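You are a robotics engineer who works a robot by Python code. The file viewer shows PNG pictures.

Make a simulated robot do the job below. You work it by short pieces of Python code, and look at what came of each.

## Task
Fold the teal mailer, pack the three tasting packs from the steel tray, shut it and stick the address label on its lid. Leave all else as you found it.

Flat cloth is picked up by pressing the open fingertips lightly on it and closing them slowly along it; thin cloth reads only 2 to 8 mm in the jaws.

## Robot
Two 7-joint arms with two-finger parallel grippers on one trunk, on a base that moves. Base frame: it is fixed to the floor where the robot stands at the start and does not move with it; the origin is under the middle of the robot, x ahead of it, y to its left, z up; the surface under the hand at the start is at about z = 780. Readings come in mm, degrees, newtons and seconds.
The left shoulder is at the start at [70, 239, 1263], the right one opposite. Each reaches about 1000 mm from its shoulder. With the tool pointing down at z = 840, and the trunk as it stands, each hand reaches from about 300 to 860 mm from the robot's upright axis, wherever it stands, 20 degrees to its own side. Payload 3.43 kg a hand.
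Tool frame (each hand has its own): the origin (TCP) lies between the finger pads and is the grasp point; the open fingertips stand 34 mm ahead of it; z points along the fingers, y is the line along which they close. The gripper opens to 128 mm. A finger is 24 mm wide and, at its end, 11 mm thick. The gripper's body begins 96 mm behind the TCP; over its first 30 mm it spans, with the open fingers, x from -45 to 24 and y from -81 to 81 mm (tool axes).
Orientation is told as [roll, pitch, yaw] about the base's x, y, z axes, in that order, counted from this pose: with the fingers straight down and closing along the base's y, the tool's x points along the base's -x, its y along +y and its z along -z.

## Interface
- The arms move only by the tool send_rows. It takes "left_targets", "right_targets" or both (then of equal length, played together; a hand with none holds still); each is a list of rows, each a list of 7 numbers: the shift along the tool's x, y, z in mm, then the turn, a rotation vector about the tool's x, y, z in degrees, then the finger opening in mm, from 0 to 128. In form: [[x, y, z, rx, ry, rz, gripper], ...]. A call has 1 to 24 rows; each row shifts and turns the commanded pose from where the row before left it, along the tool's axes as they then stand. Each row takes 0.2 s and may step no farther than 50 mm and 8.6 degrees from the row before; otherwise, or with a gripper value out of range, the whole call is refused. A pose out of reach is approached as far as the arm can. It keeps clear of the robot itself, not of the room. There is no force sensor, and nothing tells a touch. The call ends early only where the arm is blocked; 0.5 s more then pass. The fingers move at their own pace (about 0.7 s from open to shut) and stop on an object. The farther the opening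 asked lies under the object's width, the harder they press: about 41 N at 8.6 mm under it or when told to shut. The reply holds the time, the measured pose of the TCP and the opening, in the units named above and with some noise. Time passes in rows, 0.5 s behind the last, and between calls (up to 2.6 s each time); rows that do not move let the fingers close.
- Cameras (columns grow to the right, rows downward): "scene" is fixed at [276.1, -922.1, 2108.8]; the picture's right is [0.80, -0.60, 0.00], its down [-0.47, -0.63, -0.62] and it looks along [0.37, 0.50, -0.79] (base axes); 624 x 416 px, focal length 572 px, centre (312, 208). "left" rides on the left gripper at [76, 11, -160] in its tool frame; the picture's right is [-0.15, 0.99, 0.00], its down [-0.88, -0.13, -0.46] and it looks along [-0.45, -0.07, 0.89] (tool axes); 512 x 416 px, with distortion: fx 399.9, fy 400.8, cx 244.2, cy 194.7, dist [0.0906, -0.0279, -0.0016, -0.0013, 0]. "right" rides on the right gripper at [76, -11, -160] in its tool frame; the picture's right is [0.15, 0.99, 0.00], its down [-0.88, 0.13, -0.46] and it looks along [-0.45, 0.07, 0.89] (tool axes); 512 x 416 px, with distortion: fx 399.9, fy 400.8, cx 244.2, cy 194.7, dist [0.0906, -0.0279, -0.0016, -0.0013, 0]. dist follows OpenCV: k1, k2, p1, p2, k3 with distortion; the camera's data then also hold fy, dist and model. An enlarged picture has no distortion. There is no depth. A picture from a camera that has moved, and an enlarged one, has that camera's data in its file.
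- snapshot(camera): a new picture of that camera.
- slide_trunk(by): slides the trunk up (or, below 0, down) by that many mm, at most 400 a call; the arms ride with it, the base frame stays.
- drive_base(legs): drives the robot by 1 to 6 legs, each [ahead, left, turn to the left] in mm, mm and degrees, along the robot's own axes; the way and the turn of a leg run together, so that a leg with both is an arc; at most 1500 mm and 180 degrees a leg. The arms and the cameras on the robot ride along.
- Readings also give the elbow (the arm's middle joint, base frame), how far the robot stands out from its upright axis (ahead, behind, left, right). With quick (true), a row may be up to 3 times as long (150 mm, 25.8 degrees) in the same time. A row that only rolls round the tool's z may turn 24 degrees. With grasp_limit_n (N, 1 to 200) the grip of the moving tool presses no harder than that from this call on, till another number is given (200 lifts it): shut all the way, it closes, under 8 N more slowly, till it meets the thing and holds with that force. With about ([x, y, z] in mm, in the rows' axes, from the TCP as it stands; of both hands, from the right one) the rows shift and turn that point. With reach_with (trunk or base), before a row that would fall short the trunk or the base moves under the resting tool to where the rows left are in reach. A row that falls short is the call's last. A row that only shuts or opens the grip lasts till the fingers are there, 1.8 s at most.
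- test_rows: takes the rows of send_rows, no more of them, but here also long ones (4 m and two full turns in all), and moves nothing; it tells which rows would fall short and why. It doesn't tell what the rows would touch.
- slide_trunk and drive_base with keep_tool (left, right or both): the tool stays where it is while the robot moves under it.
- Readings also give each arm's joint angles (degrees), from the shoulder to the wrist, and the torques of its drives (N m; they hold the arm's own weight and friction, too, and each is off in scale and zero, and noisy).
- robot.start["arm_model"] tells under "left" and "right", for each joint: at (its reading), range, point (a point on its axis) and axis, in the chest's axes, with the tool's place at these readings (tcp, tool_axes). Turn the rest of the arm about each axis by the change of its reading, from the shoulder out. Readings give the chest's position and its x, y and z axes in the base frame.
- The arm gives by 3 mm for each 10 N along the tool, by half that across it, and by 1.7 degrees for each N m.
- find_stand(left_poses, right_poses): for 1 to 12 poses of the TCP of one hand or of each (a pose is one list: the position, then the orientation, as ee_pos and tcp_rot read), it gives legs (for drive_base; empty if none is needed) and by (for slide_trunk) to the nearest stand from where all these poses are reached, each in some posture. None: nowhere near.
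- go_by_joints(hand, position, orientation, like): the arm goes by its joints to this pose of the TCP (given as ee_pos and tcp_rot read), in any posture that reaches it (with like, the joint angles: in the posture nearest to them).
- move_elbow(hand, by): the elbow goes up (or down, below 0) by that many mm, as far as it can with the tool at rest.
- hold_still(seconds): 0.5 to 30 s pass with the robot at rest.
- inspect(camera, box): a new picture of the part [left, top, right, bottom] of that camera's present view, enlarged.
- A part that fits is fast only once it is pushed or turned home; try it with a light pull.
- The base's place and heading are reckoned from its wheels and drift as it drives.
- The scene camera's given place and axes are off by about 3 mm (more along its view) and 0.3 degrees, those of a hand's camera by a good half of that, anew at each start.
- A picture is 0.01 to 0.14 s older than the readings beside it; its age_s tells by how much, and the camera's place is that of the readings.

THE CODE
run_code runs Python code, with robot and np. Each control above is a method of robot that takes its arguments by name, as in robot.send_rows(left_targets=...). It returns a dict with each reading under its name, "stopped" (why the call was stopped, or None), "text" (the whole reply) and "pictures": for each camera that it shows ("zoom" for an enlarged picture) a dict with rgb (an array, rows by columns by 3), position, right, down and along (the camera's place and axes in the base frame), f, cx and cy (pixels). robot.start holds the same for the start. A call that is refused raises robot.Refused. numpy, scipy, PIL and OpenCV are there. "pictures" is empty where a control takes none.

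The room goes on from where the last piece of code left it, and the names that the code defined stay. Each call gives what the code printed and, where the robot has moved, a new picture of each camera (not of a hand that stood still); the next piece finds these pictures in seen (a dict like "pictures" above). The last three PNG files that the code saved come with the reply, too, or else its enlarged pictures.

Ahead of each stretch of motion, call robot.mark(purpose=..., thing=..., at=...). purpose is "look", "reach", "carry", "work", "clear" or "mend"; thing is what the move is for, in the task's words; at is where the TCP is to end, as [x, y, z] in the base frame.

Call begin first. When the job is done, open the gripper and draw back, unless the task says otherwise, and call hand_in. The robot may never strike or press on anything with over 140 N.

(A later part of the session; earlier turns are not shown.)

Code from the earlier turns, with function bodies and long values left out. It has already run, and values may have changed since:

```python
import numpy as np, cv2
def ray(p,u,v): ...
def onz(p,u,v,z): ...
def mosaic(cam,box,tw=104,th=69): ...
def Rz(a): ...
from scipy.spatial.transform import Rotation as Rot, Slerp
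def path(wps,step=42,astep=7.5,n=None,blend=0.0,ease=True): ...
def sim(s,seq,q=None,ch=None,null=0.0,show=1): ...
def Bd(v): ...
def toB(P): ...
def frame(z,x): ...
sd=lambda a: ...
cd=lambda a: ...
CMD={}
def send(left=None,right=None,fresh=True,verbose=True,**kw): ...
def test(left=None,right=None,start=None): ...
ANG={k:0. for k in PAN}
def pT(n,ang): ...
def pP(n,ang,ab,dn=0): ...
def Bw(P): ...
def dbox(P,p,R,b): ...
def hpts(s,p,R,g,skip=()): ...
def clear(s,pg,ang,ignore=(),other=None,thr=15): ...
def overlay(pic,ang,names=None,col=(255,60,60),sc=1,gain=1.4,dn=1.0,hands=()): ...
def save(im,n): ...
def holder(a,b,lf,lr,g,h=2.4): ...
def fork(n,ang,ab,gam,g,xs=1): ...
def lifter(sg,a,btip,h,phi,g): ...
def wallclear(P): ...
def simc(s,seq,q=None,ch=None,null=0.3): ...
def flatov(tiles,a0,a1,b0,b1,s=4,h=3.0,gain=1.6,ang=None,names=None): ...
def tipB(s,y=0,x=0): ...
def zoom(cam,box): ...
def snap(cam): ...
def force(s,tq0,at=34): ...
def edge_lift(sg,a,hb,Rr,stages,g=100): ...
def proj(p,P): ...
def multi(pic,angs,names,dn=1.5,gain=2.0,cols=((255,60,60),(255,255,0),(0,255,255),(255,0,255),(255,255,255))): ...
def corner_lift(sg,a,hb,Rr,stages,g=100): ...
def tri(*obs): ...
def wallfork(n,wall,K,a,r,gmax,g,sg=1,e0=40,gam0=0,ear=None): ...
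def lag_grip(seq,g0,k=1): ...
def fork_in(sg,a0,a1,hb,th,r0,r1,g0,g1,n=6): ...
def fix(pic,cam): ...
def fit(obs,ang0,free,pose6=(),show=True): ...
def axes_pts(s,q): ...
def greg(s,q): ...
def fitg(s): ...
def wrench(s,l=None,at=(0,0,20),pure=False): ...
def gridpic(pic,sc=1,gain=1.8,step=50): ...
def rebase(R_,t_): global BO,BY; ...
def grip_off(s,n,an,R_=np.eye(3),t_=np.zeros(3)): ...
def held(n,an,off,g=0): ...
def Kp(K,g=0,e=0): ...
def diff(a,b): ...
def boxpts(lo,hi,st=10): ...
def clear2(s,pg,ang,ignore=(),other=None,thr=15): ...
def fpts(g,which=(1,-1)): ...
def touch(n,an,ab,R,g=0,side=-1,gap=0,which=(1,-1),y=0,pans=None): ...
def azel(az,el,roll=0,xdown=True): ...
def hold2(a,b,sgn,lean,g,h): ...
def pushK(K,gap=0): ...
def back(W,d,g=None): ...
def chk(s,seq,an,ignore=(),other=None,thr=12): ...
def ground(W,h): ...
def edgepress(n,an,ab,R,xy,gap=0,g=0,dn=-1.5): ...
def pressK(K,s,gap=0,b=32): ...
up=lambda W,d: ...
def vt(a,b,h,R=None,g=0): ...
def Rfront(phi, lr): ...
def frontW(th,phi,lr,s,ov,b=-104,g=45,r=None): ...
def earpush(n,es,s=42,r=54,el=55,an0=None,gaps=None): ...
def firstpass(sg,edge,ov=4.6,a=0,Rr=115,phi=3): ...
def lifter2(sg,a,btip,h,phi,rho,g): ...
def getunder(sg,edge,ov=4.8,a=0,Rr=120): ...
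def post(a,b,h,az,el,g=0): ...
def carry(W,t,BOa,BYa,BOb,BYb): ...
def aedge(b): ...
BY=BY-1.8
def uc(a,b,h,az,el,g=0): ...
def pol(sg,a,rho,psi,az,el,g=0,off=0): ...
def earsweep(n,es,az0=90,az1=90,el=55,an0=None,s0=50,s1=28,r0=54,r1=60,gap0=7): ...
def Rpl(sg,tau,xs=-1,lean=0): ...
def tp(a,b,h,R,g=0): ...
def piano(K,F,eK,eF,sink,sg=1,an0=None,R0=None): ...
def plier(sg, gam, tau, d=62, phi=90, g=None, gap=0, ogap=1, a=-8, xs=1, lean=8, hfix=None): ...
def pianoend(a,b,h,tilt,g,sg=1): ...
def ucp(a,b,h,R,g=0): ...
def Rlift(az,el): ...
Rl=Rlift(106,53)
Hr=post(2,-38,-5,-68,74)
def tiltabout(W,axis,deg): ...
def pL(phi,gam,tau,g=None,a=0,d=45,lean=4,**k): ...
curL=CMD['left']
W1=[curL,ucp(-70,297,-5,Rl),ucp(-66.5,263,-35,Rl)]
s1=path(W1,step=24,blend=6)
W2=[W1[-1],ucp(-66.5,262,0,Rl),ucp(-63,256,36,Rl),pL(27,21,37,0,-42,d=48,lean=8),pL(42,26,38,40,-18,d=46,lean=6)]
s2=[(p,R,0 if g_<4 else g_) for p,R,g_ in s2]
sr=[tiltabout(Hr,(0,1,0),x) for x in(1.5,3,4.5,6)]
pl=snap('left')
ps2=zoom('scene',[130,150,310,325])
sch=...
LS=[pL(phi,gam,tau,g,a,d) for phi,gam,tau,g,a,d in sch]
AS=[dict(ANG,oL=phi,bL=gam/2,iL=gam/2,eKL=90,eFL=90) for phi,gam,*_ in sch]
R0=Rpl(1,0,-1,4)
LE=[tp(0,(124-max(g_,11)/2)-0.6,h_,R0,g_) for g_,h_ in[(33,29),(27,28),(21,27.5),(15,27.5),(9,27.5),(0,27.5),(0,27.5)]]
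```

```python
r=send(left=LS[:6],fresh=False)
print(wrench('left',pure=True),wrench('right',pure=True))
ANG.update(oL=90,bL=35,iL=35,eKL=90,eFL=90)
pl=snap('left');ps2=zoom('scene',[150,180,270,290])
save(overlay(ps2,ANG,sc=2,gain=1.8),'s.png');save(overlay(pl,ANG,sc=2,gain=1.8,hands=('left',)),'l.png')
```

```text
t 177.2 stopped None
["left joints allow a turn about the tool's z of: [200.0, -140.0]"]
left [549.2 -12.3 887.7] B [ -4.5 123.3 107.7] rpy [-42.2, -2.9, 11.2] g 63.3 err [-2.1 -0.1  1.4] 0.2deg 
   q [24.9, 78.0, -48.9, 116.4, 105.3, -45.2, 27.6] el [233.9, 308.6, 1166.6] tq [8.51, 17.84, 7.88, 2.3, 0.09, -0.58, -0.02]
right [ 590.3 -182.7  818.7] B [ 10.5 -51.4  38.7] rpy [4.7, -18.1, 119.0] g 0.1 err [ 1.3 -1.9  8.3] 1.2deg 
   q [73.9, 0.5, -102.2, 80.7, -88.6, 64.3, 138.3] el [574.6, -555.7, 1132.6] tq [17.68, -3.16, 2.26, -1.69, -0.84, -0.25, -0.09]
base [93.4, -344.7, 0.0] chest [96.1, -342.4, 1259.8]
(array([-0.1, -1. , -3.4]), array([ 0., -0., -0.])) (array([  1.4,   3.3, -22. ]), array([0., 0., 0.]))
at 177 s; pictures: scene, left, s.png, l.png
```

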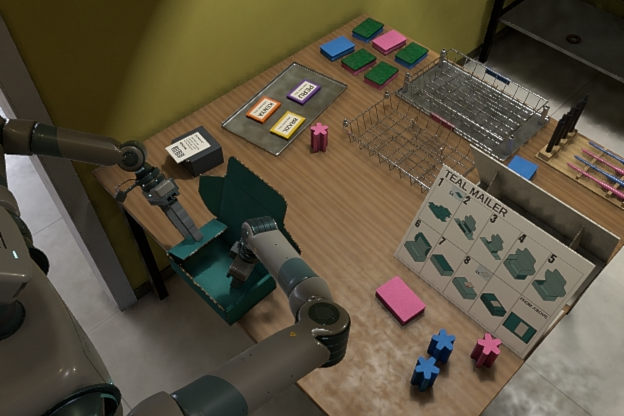

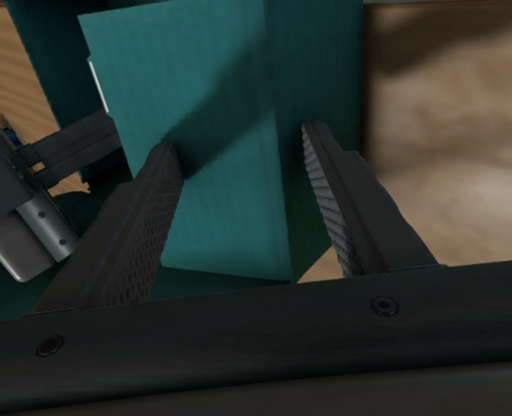

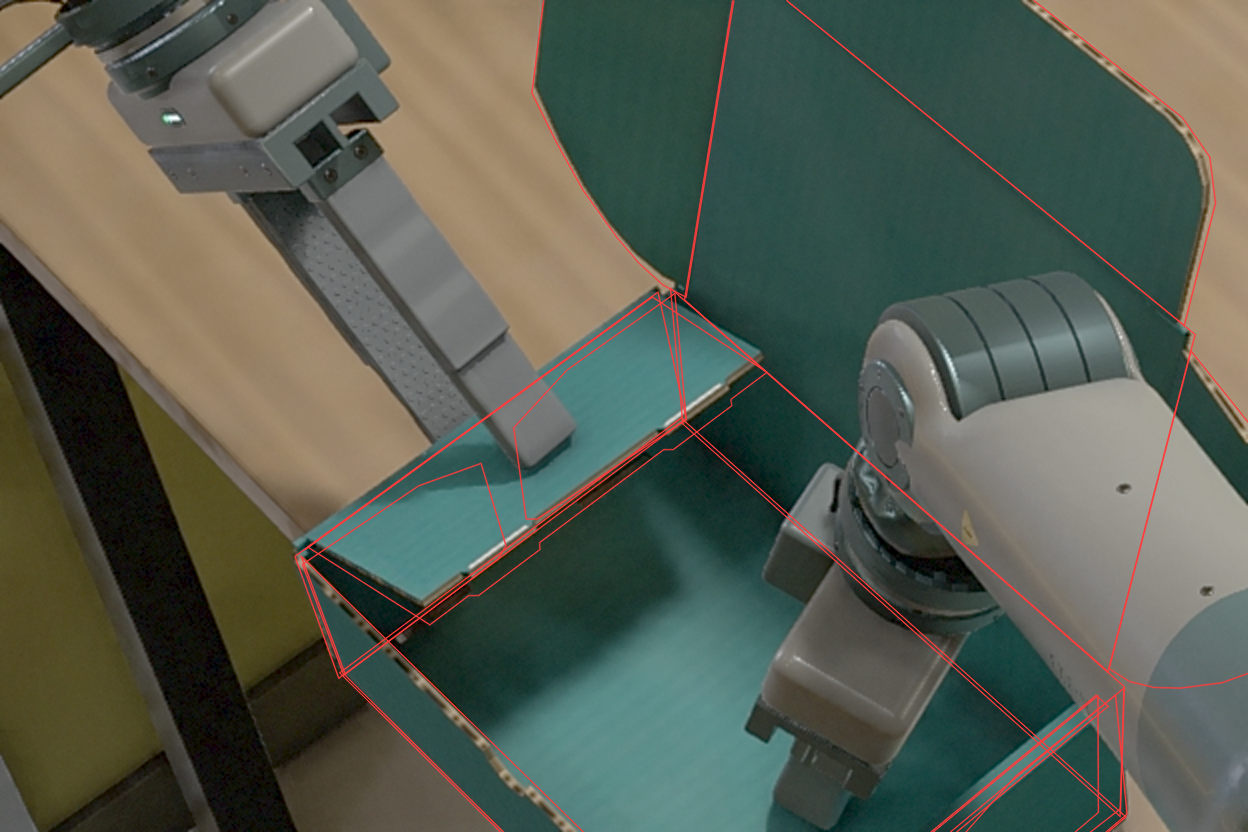

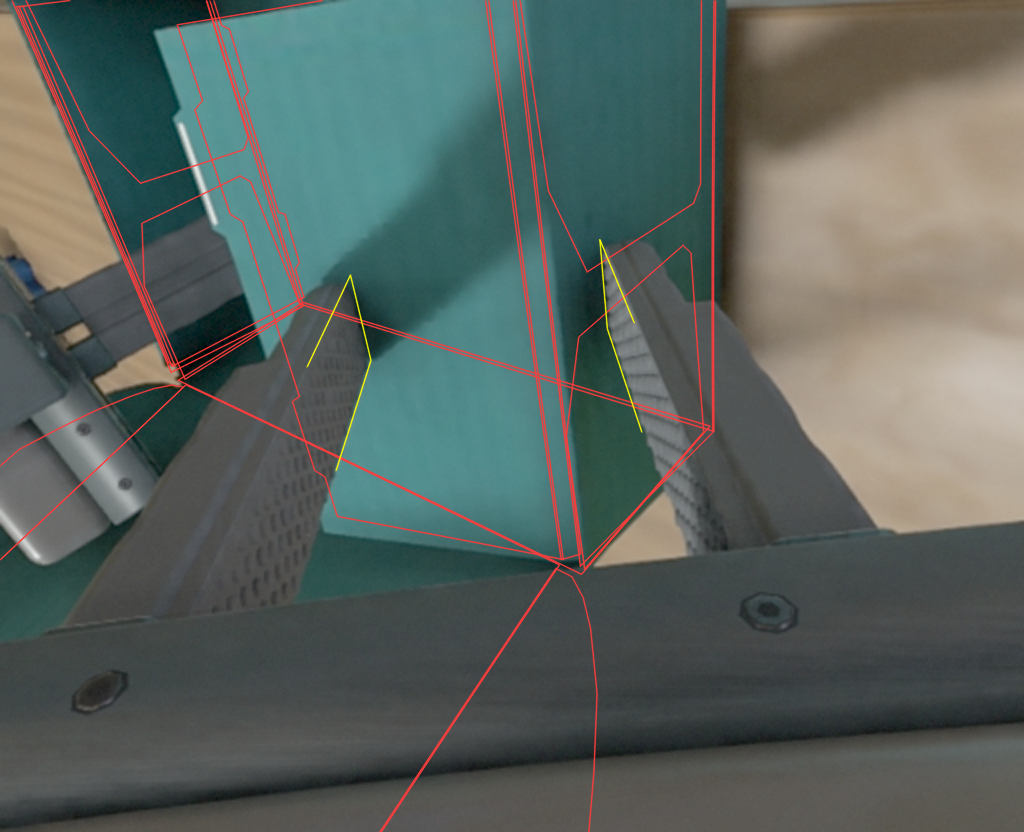

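```python
LE=[tp(0,(124-max(g_,11)/2)+0.2,h_,R0,g_) for g_,h_ in[(33,29),(27,28),(21,27.5),(15,27.5),(9,27.5),(4,27.5),(0,27.5)]]
r=send(left=LS[6:]+LE,fresh=False)
print(wrench('left',pure=True),wrench('right',pure=True))
ANG.update(bL=90,iL=90)
z1=zoom('left',[130,0,310,146]);ps2=zoom('scene',[160,200,240,275])
save(overlay(ps2,ANG,[],sc=2,gain=2.2),'s.png');save(overlay(z1,ANG,[],sc=2,gain=2.5),'l.png')
```

```text
t 180.2 stopped None
["left joints allow a turn about the tool's z of: [250.0, -120.0]"]
left [551.7 -16.3 845. ] B [ -2.6 118.9  65. ] rpy [-0.1, -4.0, 8.4] g 8.9 err [-0.2  0.2  3.6] 0.3deg 
   q [41.8, 60.6, -61.6, 125.2, 59.7, -88.6, 67.5] el [335.4, 253.3, 1094.7] tq [12.13, 10.84, 6.05, 1.73, -0.33, -0.87, 0.08]
right [ 590.6 -183.   818.7] B [ 10.8 -51.7  38.7] rpy [4.7, -17.9, 119.1] g 0.1 err [ 1.5 -2.2  8.3] 1.2deg 
   q [73.9, 0.3, -102.2, 80.4, -88.5, 64.4, 138.1] el [572.8, -552.0, 1135.7] tq [17.99, -2.71, 2.18, -1.1, -0.71, -0.35, -0.01]
base [93.4, -344.8, 0.0] chest [96.4, -343.7, 1259.6]
(array([ 0.8,  0.9, -7.5]), array([ 0., -0.,  0.])) (array([  1. ,   3.5, -21.4]), array([ 0.,  0., -0.]))
at 180 s; pictures: scene, left, s.png, l.png
```

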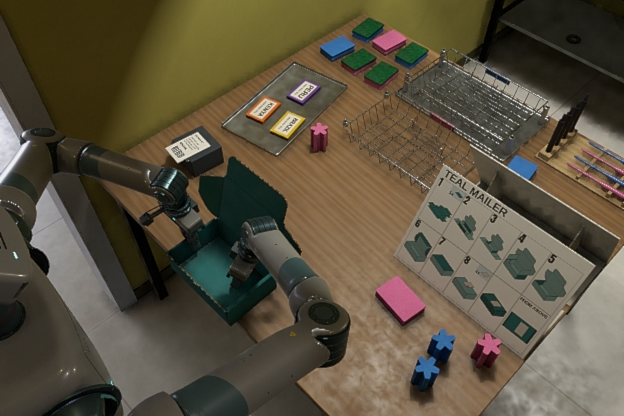

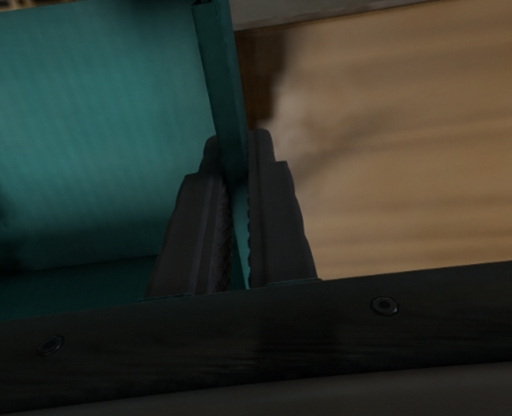

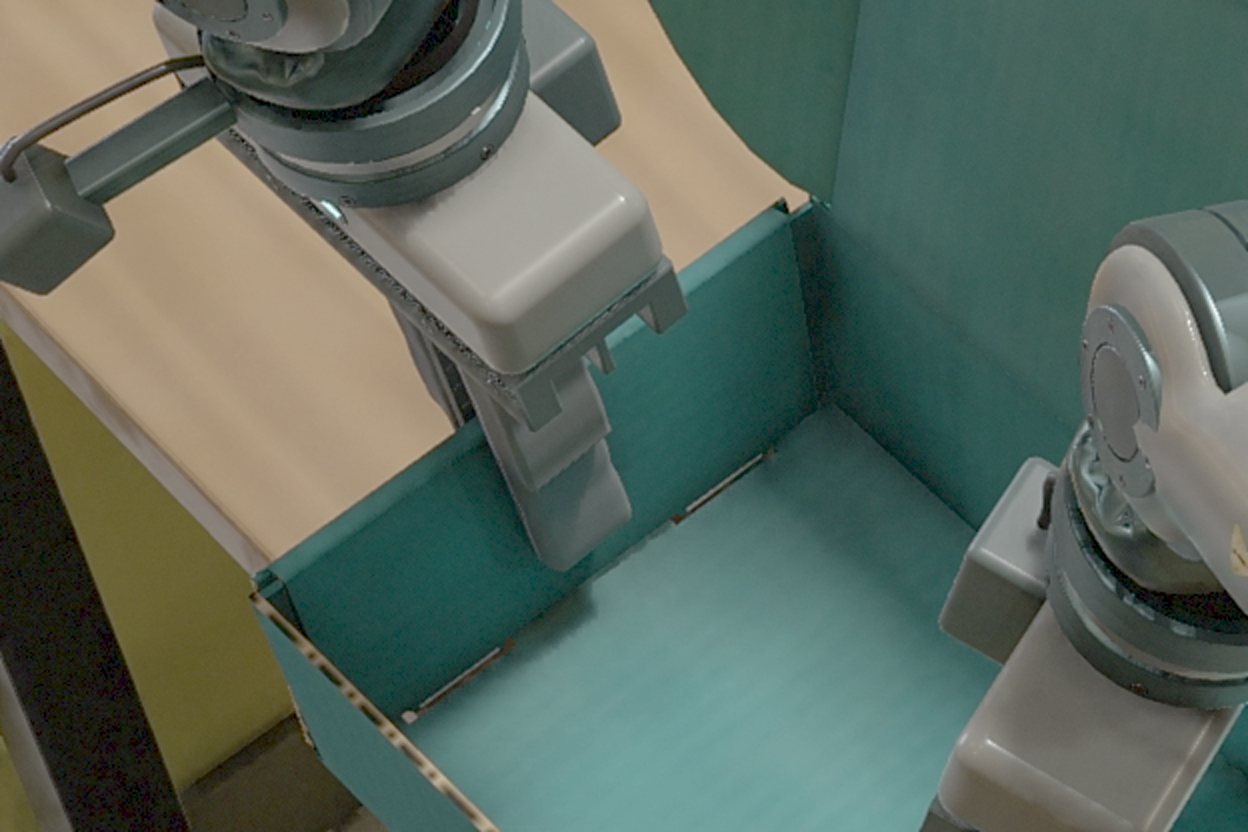

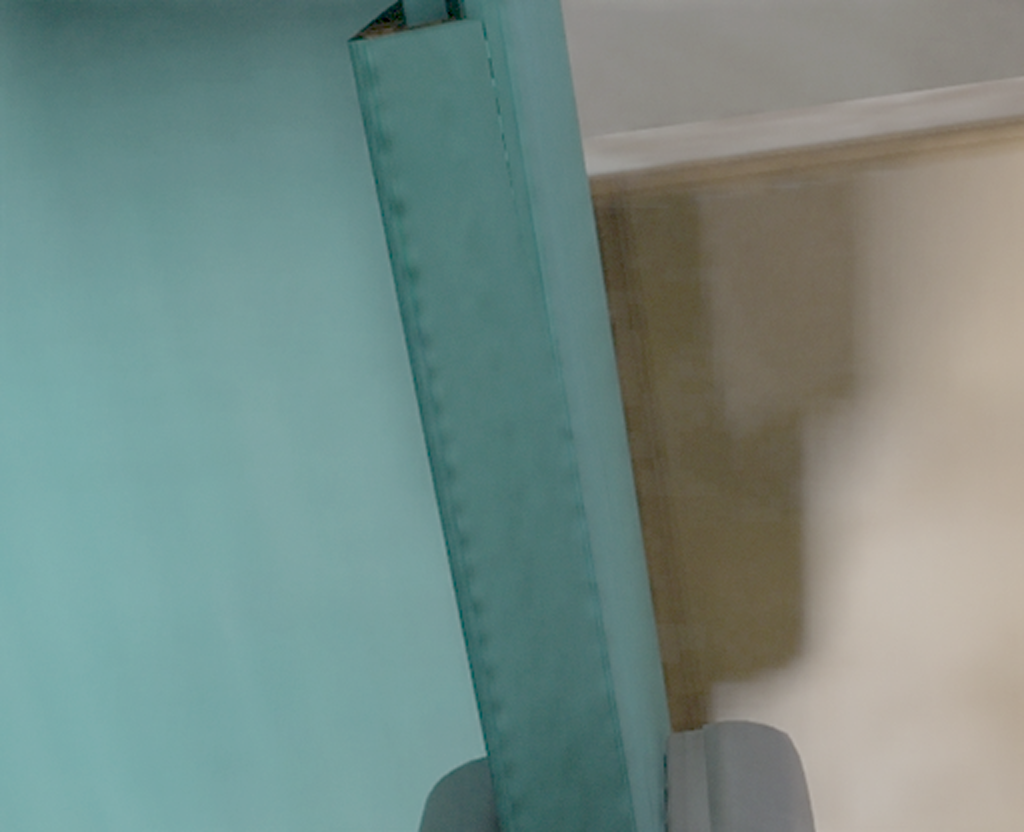

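```python
c0=CMD['left']
LS=[up(c0,-3),up(c0,-7),up(c0,-10),up(c0,-10)]
r=send(left=LS,fresh=False,grasp_limit_n=22)
print(wrench('left',pure=True),wrench('right',pure=True))
ps2=zoom('scene',[160,200,240,275]);save(overlay(ps2,ANG,[],sc=2,gain=2.2),'s.png')
z=zoom('scene',[0,200,240,416]);save(gridpic(z,2,2.2),'r.png')
print(robot.start['text'])
```

```text
t 181.7 stopped None
["left joints allow a turn about the tool's z of: [250.0, -120.0]"]
left [552.  -15.8 840.6] B [ -2.2 119.4  60.6] rpy [0.2, -4.1, 8.5] g 9.2 err [0.1 0.7 9.2] 0.3deg 
   q [41.4, 60.3, -61.8, 124.6, 59.0, -88.3, 67.3] el [334.4, 254.3, 1095.9] tq [6.05, 11.12, 3.22, -0.58, -0.61, -0.81, 0.25]
right [ 590.6 -183.   818.7] B [ 10.8 -51.7  38.7] rpy [4.7, -18.0, 119.2] g 0.1 err [ 1.5 -2.2  8.3] 1.1deg 
   q [73.8, 0.2, -102.2, 80.1, -88.4, 64.5, 137.8] el [573.9, -552.1, 1133.6] tq [18.1, -2.49, 1.95, -0.47, -0.56, -0.17, 0.09]
base [93.4, -344.7, 0.0] chest [94.1, -342.9, 1260.0]
(array([  2.7,   1.3, -20.8]), array([-0., -0.,  0.])) (array([  0. ,   2.9, -20.7]), array([ 0.,  0., -0.]))
time_s: 0.0
left_ee_pos: [532.3, 768.9, 963.1]
left_tcp_rot: [-0.1, 0.1, 0.0]
left_grip_width: 128.0
left_joint angles: [45.2, 64.8, -21.2, 58.0, 60.5, -101.9, -20.9]
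left_joint torques: [15.76, 19.07, 7.59, 3.68, -0.12, -0.7, -0.01]
left_elbow: [225.5, 622.4, 1147.4]
right_ee_pos: [485.8, -190.4, 1055.2]
right_tcp_rot: [-0.1, 0.2, 0.0]
right_grip_width: 128.0
right_joint angles: [107.7, 43.4, -107.0, 125.7, 97.7, -78.8, 79.6]
right_joint torques: [22.16, -3.98, 8.64, -1.81, -0.04, -0.13, 0.0]
right_elbow: [390.2, -511.7, 1355.2]
trunk travel left (down, up): [-743.0, 197.0]
robot x, y, heading: [-1.9, 2.1, 0.1]
stands out: [583.0, 299.0, 850.0, 587.0]
chest position: [4.9, 0.8, 1263.0]
chest axes: [[1.0, 0.0, -0.0035], [0.0, 1.0, -0.0014], [0.0035, 0.0014, 1.0]]
at 182 s; pictures: scene, left, s.png, r.png
```

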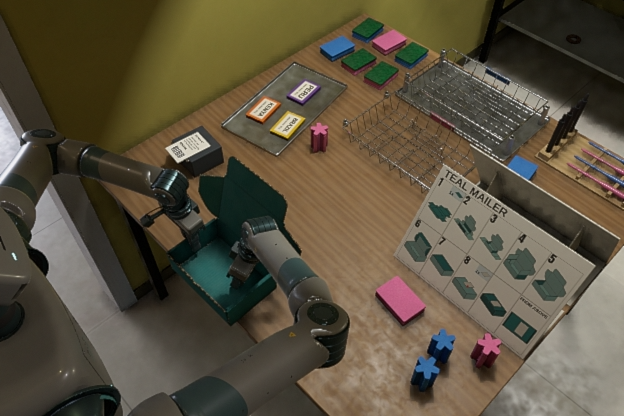

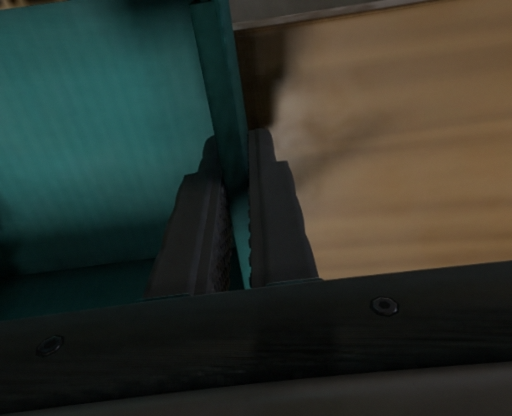

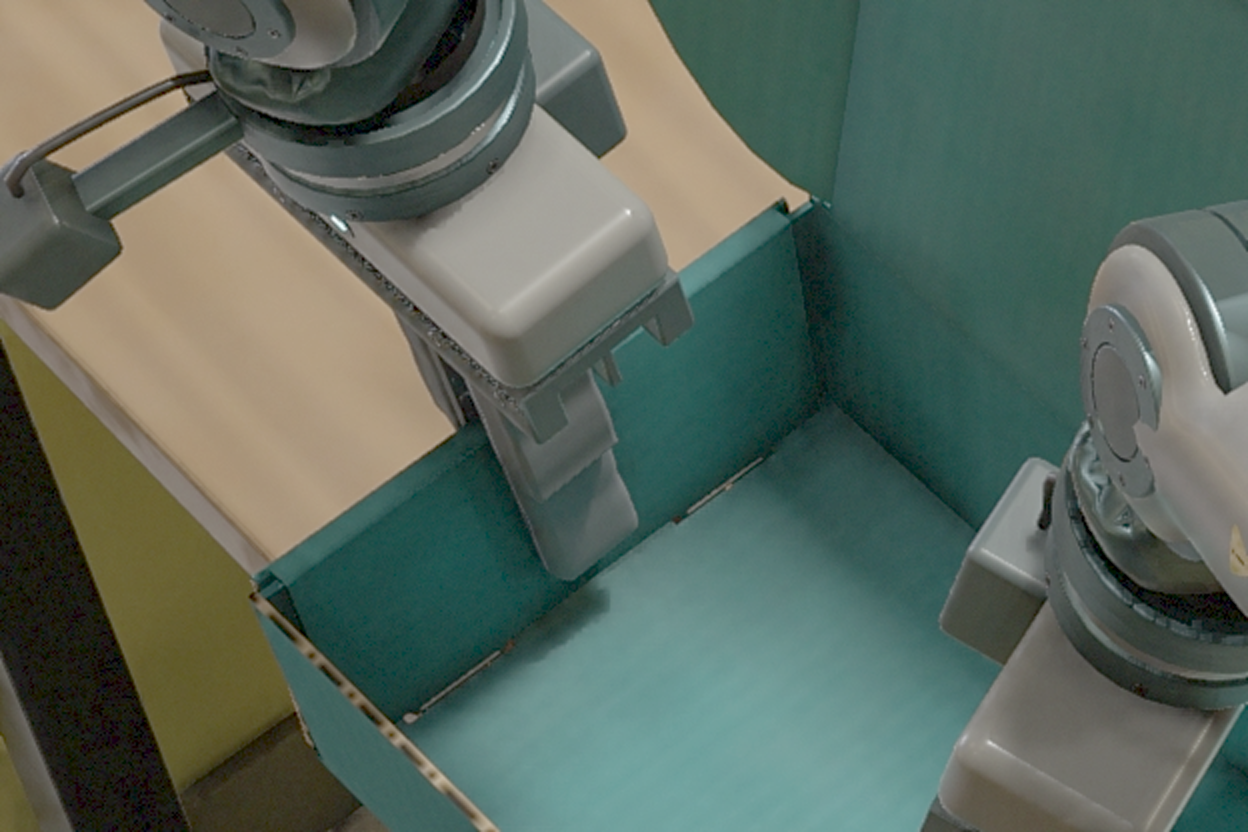

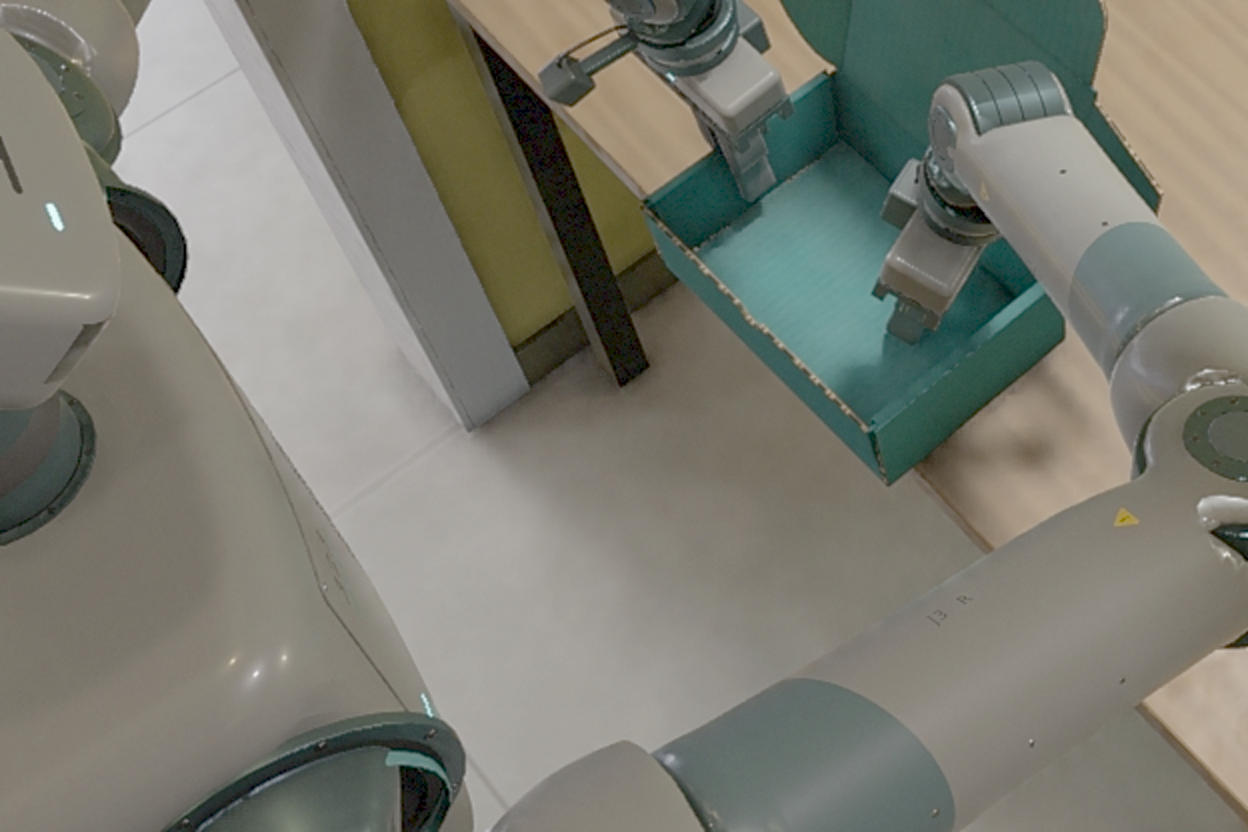

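```python
im=gridpic(z,2,2.2)
for (u,v) in[(235,385),(330,520),(400,650),(440,720),(470,800)]:
    o,d=ray(z,u/2,v/2)
    print((u,v),[(o+d*(y-o[1])/d[1]).round().tolist() for y in(-450,-345,-240)])
for zz,c in((780,(255,0,0)),(1000,(255,255,0))):
  for y in(-445,-345,-245):
    for x in(50,100,150,200,250,300):
        u,v=proj(z,np.array([[93+x,y,zz]]))[0]*2
        cv2.circle(im,(int(u),int(v)),4,c,-1);cv2.putText(im,str(x),(int(u)+4,int(v)),0,0.4,c,1)
save(im,'r.png')
T=mosaic('scene',[200,50,360,160]) if False else None
pk=zoom('scene',[235,70,335,150]);save(gridpic(pk,2,1.5),'p.png')
```

```text
(235, 385) [[241.0, -450.0, 1475.0], [232.0, -345.0, 1333.0], [222.0, -240.0, 1192.0]]
(330, 520) [[241.0, -450.0, 1376.0], [232.0, -345.0, 1212.0], [223.0, -240.0, 1049.0]]
(400, 650) [[235.0, -450.0, 1267.0], [224.0, -345.0, 1079.0], [214.0, -240.0, 892.0]]
(440, 720) [[232.0, -450.0, 1197.0], [220.0, -345.0, 994.0], [209.0, -240.0, 791.0]]
(470, 800) [[222.0, -450.0, 1115.0], [209.0, -345.0, 894.0], [195.0, -240.0, 672.0]]
at 182 s; pictures: r.png, p.png
```

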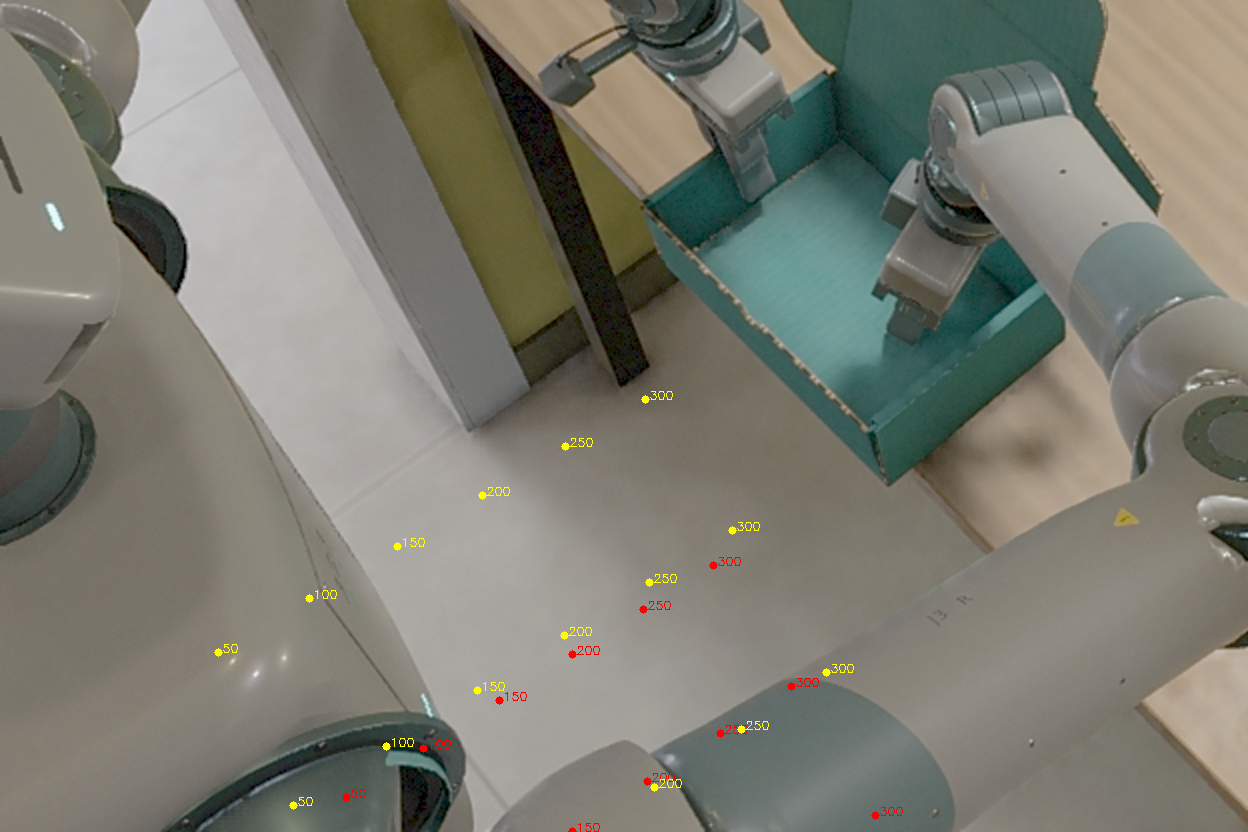

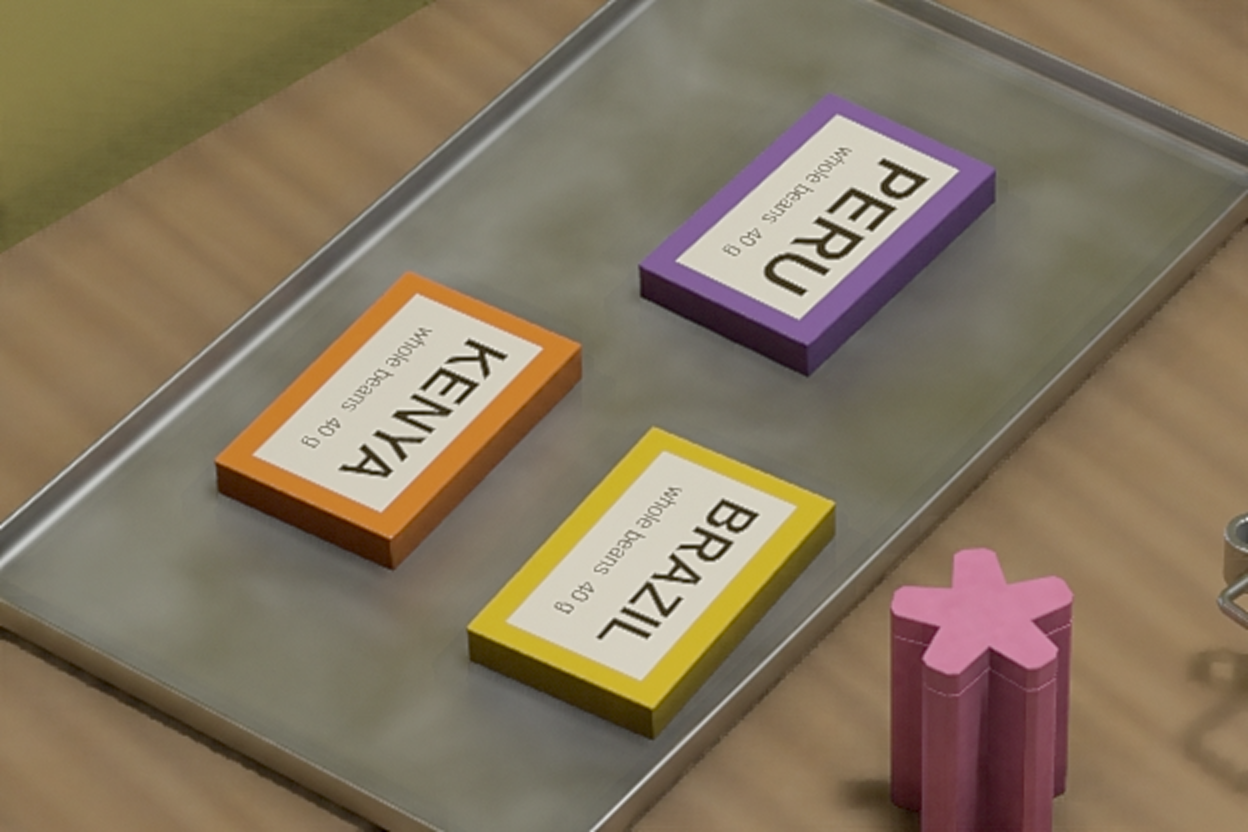

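```python
PK={}
for nm,top,bot in[('Kenya',[(216,463),(411,271),(581,347),(392,541)],(392,569)),('Brazil',[(468,629),(655,427),(835,503),(653,710)],(653,738)),('Peru',[(640,266),(833,95),(996,169),(808,347)],(808,376))]:
    Pb=onz(pk,bot[0]/2,bot[1]/2,782);o,d=ray(pk,top[3][0]/2,top[3][1]/2)
    t=(Pb[:2]-o[:2])@d[:2]/(d[:2]@d[:2]);zt=(o+d*t)[2]
    C=np.array([onz(pk,u/2,v/2,zt) for u,v in top]);c=C.mean(0)
    l=(C[1]-C[0]+C[2]-C[3])/2;w=(C[0]-C[3]+C[1]-C[2])/2
    PK[nm]=(c,np.degrees(np.arctan2(l[1],l[0])));print(nm,c.round(1),'yaw',round(PK[nm][1],1),'len',np.linalg.norm(l).round(1),'wid',np.linalg.norm(w).round(1),'top',round(zt,1))
print([onz(pk,u/2,v/2,795).round() for u,v in[(5,598),(440,830),(600,828),(1245,190),(5,540),(620,5)]])
lb=zoom('scene',[155,115,235,185]);save(gridpic(lb,2,1.5),'p.png')
```

```text
Kenya [1025.4  352.4  794.1] yaw 21.5 len 109.4 wid 69.2 top 794.1
Brazil [1047.7  241.   794.2] yaw 22.4 len 109.3 wid 69.1 top 794.2
Peru [1189.2  344.8  794.6] yaw 18.0 len 109.1 wid 68.5 top 794.6
[array([874., 351., 795.]), array([928., 184., 795.]), array([968., 155., 795.]), array([1312.,  270.,  795.]), array([888., 374., 795.]), array([1199.,  477.,  795.])]
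at 182 s; pictures: p.png
```

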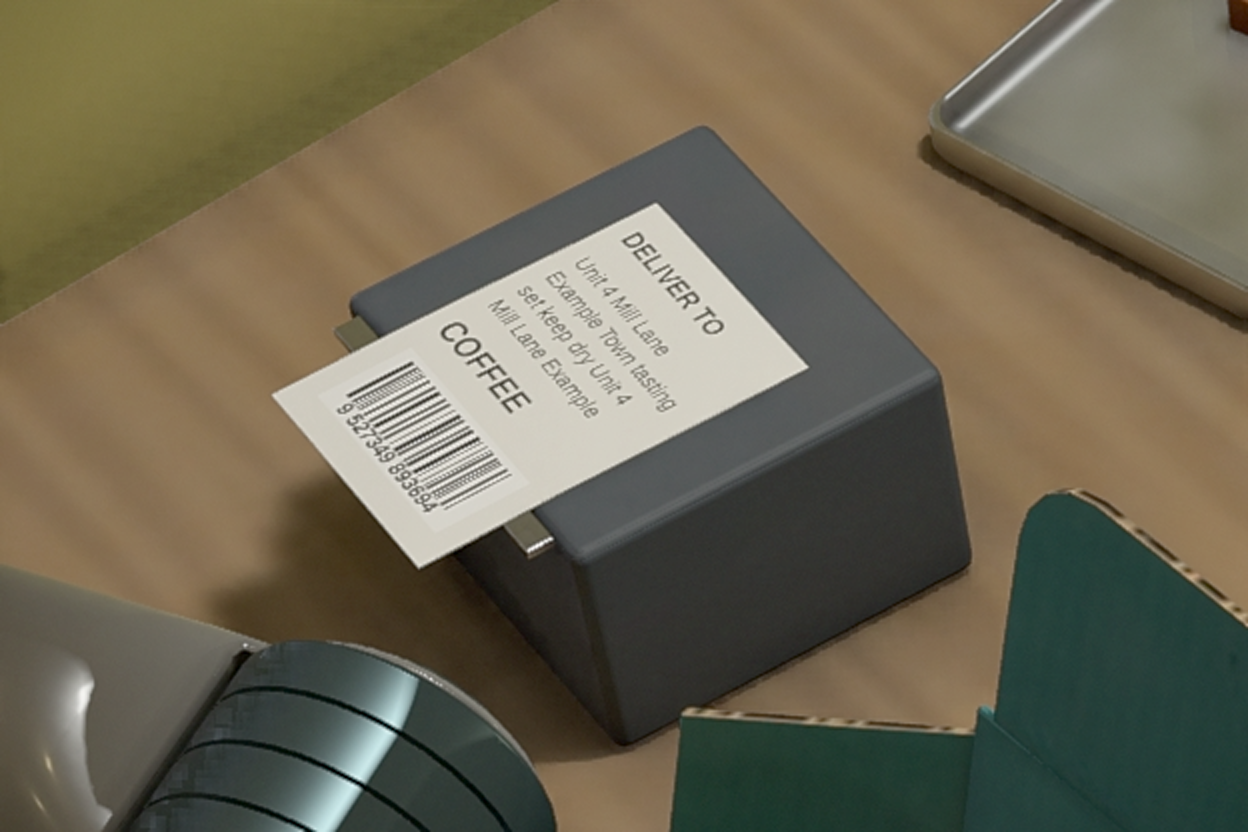

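```python
obs=[(ps2,255/2,595/2,'F',(-157.5,120.5),0)]
psl=zoom('scene',[180,145,320,285]);
def flapR(sg,an,el):
    T=Rz(BY)@pT('lid',an)[:3,:3];L=T[:,0];bb=T[:,1]*sg
    return frame(-(cd(el)*bb+sd(el)*L),sd(el)*bb-cd(el)*L)
def flap(sg,delta,an0,el=55,x=92,r=52,g=58,gap=0,ogap=2,bias=0):
    n='dL' if sg>0 else 'dR';an=dict(an0);an[n]=delta
    R=flapR(sg,an,el);N=Rz(BY)@pT('lid',an)[:3,2];sB=1 if R[:,1]@N>0 else -1
    m=-(Rz(BY)@pT(n,an)[:3,2]);c=Bw(pP(n,an,(157.5+x,sg*(112.5+r)),-1.5))
    # B's upper tip edge: pad corner and back corner
    off=np.array([[-12,0,34],[-12,sB*9,34]],float)@R.T;mid=off.mean(0)
    padc=c-mid+m*(gap-min((off-mid)@m))      # TCP-like origin on B's pad plane
    o=Bw(pP('lid',an,(157.5+x,0),-1.5));need=(padc-o)@N+ogap
    if g is None: g=need
    return (padc-R[:,1]*sB*g/2-N*bias,R,float(g)),an,need
ANG.update(K=85,lid=-13,dL=25,dR=0,F=88)
save(overlay(psl,ANG,['lid','K','dL','dR','tuck','F'],sc=2,gain=1.8),'s.png')
FS=[];FA=[]
for d_,g_,gap,bias in[(25,58,7,0),(36,58,0,0),(50,58,0,0),(65,58,0,0),(80,58,0,0),(95,58,0,1),(110,None,0,2),(124,None,0,3),(137,None,0,3),(148,None,0,3),(157,None,0,3),(165,None,0,3)]:
    w,a_,need=flap(1,d_,ANG,g=g_,gap=gap,bias=bias,ogap=2 if d_<150 else 0);FS.append(w);FA.append(a_);print(d_,toB(w[0]+w[1]@[0,0,34]).round(),round(w[2],1),round(need,1))
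chk('left',FS,FA,other=CMD['right'],thr=8)
curL=CMD['left'];SL=Slerp([0,1],Rot.from_matrix([curL[1],FS[0][1]]))
o0=(up(curL,8)[0],curL[1],28)
LW=[o0,(up(curL,85)[0],curL[1],28),tp(10,185,150,SL(.3).as_matrix(),36),tp(75,222,205,SL(.72).as_matrix(),48),back(FS[0],62),FS[0]]
sl=[(up(curL,5)[0],curL[1],20),o0]+path(LW,step=36,astep=8.3,blend=16);print(len(sl),[round(w[2]) for w in sl])
chk('left',sl,ANG,other=CMD['right'],thr=10)
print(simc('left',sl+FS,null=.1)[:3]);sim('left',sl+FS,null=.1,show=4);print(test(left=sl))
```

```text
25 [134. 175. 153.] 58.0 9.6
36 [119. 167. 158.] 58.0 25.4
50 [109. 159. 161.] 58.0 36.0
65 [101. 147. 164.] 58.0 44.7
80 [ 96. 134. 166.] 58.0 49.8
95 [ 96. 120. 166.] 58.0 51.0
110 [ 94. 107. 166.] 48.9 48.9
124 [ 98.  97. 165.] 44.4 44.4
137 [101.  88. 164.] 38.0 38.0
148 [104.  81. 163.] 31.1 31.1
157 [106.  77. 162.] 22.5 22.5
165 [109.  74. 161.] 16.1 16.1
  left 0 [134. 175. 153.] {'dL': ('f-', 6.7)}
  left 1 [119. 167. 158.] {'dL': ('f-', 1.5)}
  left 2 [109. 159. 161.] {'dL': ('f-', 2.1)}
  left 3 [101. 147. 164.] {'dL': ('f-', 2.2)}
  left 4 [ 96. 134. 166.] {'dL': ('f-', 2.0)}
  left 5 [ 96. 120. 166.] {'dL': ('f-', 1.6)}
  left 6 [ 94. 107. 166.] {'lid': ('f+', 5.5), 'dL': ('f-', 1.6)}
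  left 7 [ 98.  97. 165.] {'lid': ('f+', 6.5), 'dL': ('f-', 1.2)}
  left 8 [101.  88. 164.] {'lid': ('f+r', 6.5), 'dL': ('f-', 0.6)}
  left 9 [104.  81. 163.] {'lid': ('f+r', 6.5), 'tuck': ('f+r', 7.9), 'dL': ('f-', 0.1)}
  left 10 [106.  77. 162.] {'lid': ('f+r', 4.5), 'tuck': ('f+r', 4.6), 'dL': ('f-', -0.4)}
  left 11 [109.  74. 161.] {'lid': ('f+r', 4.5), 'tuck': ('f+r', 4.5), 'dL': ('f-', -0.8)}
18 [20, 28, 28, 28, 29, 31, 34, 36, 39, 41, 44, 47, 49, 53, 56, 58, 58, 58]
  left 0 [  0. 119.  22.] {'eKL': ('f+', 8.2), 'eFL': ('f+', 8.2), 'oL': ('f+r', 6.2), 'bL': ('f+r', 6.2), 'iL': ('f-r', 7.8)}
  left 17 [134. 175. 153.] {'dL': ('f-', 6.7)}
(137, np.float64(0.0), array([ 51.,  52., -44.,  86., 105., -94., -48.]))
0 [552. -17. 836.] el [ 332.  250. 1091.] q [ 41.  60. -62. 123.  59. -88.  67.] err 0.0
4 [552.  -7. 922.] el [ 331.  267. 1133.] q [ 48.  64. -57. 128.  70. -93.  64.] err 0.0
8 [565.  71. 975.] el [ 251.  310. 1201.] q [ 44.  79. -48. 118.  92. -76.  11.] err 0.0
12 [ 624.  115. 1014.] el [ 299.  291. 1170.] q [ 47.  71. -40.  92. 107. -91. -36.] err 0.0
16 [687.  90. 972.] el [ 389.  230. 1120.] q [  53.   54.  -40.   70.  104. -103.  -63.] err 0.0
20 [662.  61. 968.] el [ 367.  241. 1112.] q [ 48.  57. -39.  80. 105. -99. -58.] err 0.0
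24 [655.   7. 973.] el [ 370.  236. 1107.] q [ 48.  56. -41.  88. 106. -95. -50.] err 0.0
28 [671. -21. 969.] el [ 390.  221. 1103.] q [ 50.  53. -43.  87. 105. -94. -48.] err 0.0
29 [674. -24. 968.] el [ 394.  219. 1102.] q [ 51.  52. -44.  86. 105. -94. -48.] err 0.0
every row is in reach
at 182 s; pictures: scene, s.png
```

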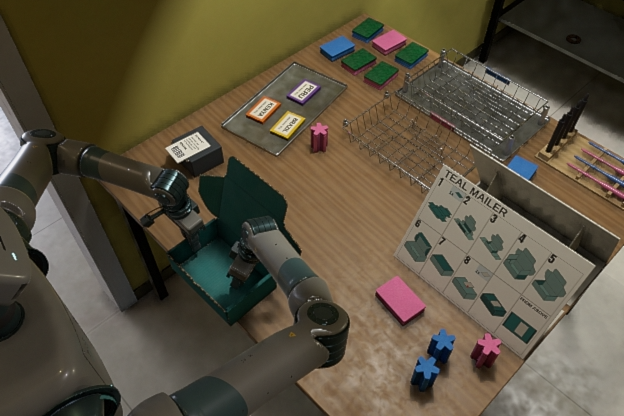

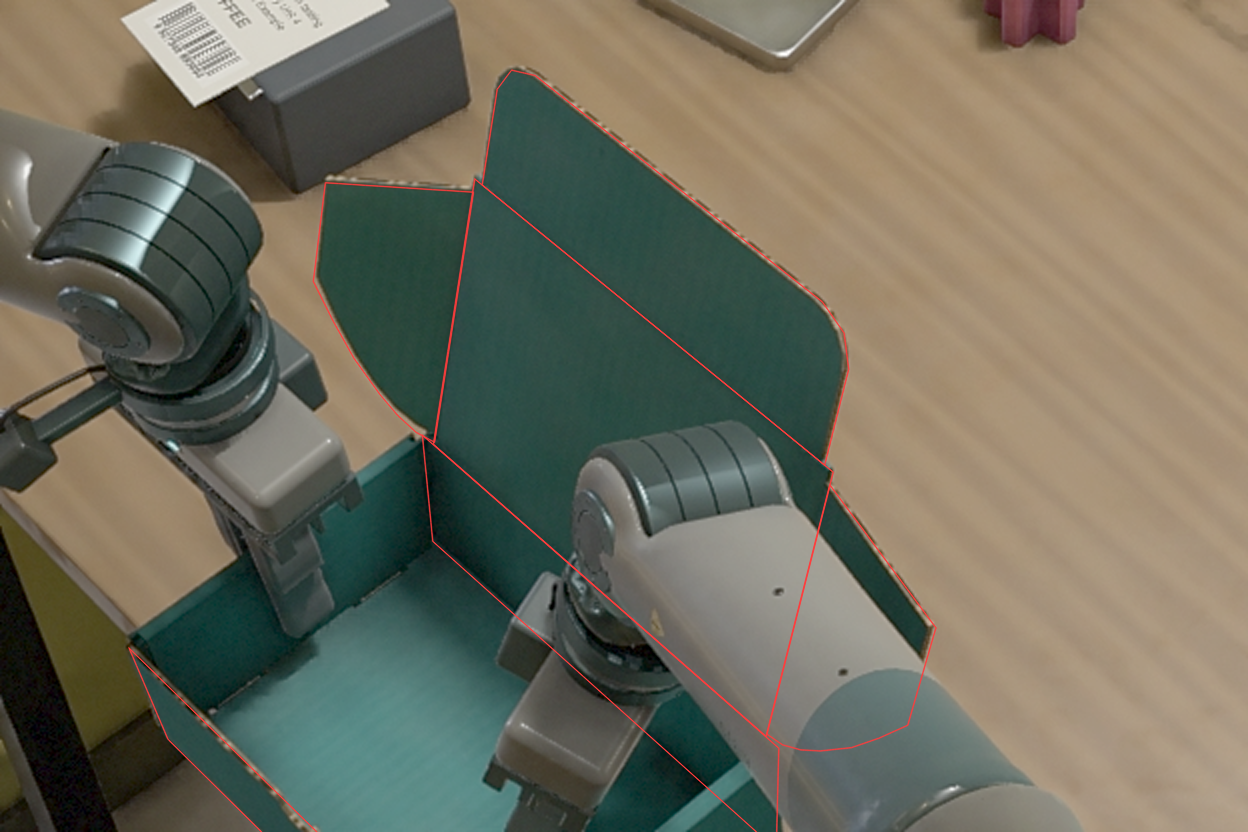

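```python
gs=[20,28,28,28,28,28,34,40,46,52]+[58]*20
sl=[(p,R,g_) for (p,R,_),g_ in zip(sl,gs)]
robot.mark(purpose='work',thing='left dust flap of the lid (fold it in)',at=[float(x) for x in FS[-1][0]])
r=send(left=sl+FS[1:6],fresh=False,grasp_limit_n=200)
print(wrench('left',pure=True),wrench('right',pure=True))
pl=snap('left');psl=zoom('scene',[165,145,305,285])
an=dict(ANG,dL=95)
save(overlay(psl,an,['lid','K','dL','dR','tuck','F'],sc=2,gain=1.8),'s.png');save(overlay(pl,an,['lid','K','dL','tuck'],sc=2,gain=1.8,hands=('left',)),'l.png')
```

```text
t 186.8 stopped None
["left joints allow a turn about the tool's z of: [120.0, -230.0]"]
left [655.   21.8 972.6] B [105.3 141.1 192.6] rpy [-21.6, -32.8, -69.4] g 57.5 err [0.8 1.9 0.4] 0.4deg 
   q [52.1, 59.6, -48.3, 88.2, 109.8, -92.0, -51.9] el [368.7, 252.0, 1127.1] tq [19.33, 10.59, 9.97, 3.36, 0.88, -0.3, 0.17]
right [ 590.7 -182.9  818.7] B [ 10.9 -51.6  38.7] rpy [4.8, -18.0, 119.0] g 0.1 err [ 1.6 -2.2  8.3] 1.1deg 
   q [74.1, 0.4, -102.1, 80.8, -88.4, 64.5, 138.4] el [575.4, -556.1, 1134.4] tq [17.99, -2.75, 2.24, -1.06, -0.86, -0.64, -0.05]
base [93.4, -344.7, 0.0] chest [96.7, -342.5, 1257.8]
(array([-0.5, -2.7,  0.6]), array([0., 0., 0.])) (array([  1.6,   4.6, -22.2]), array([ 0.,  0., -0.]))
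at 187 s; pictures: scene, left, s.png, l.png
```

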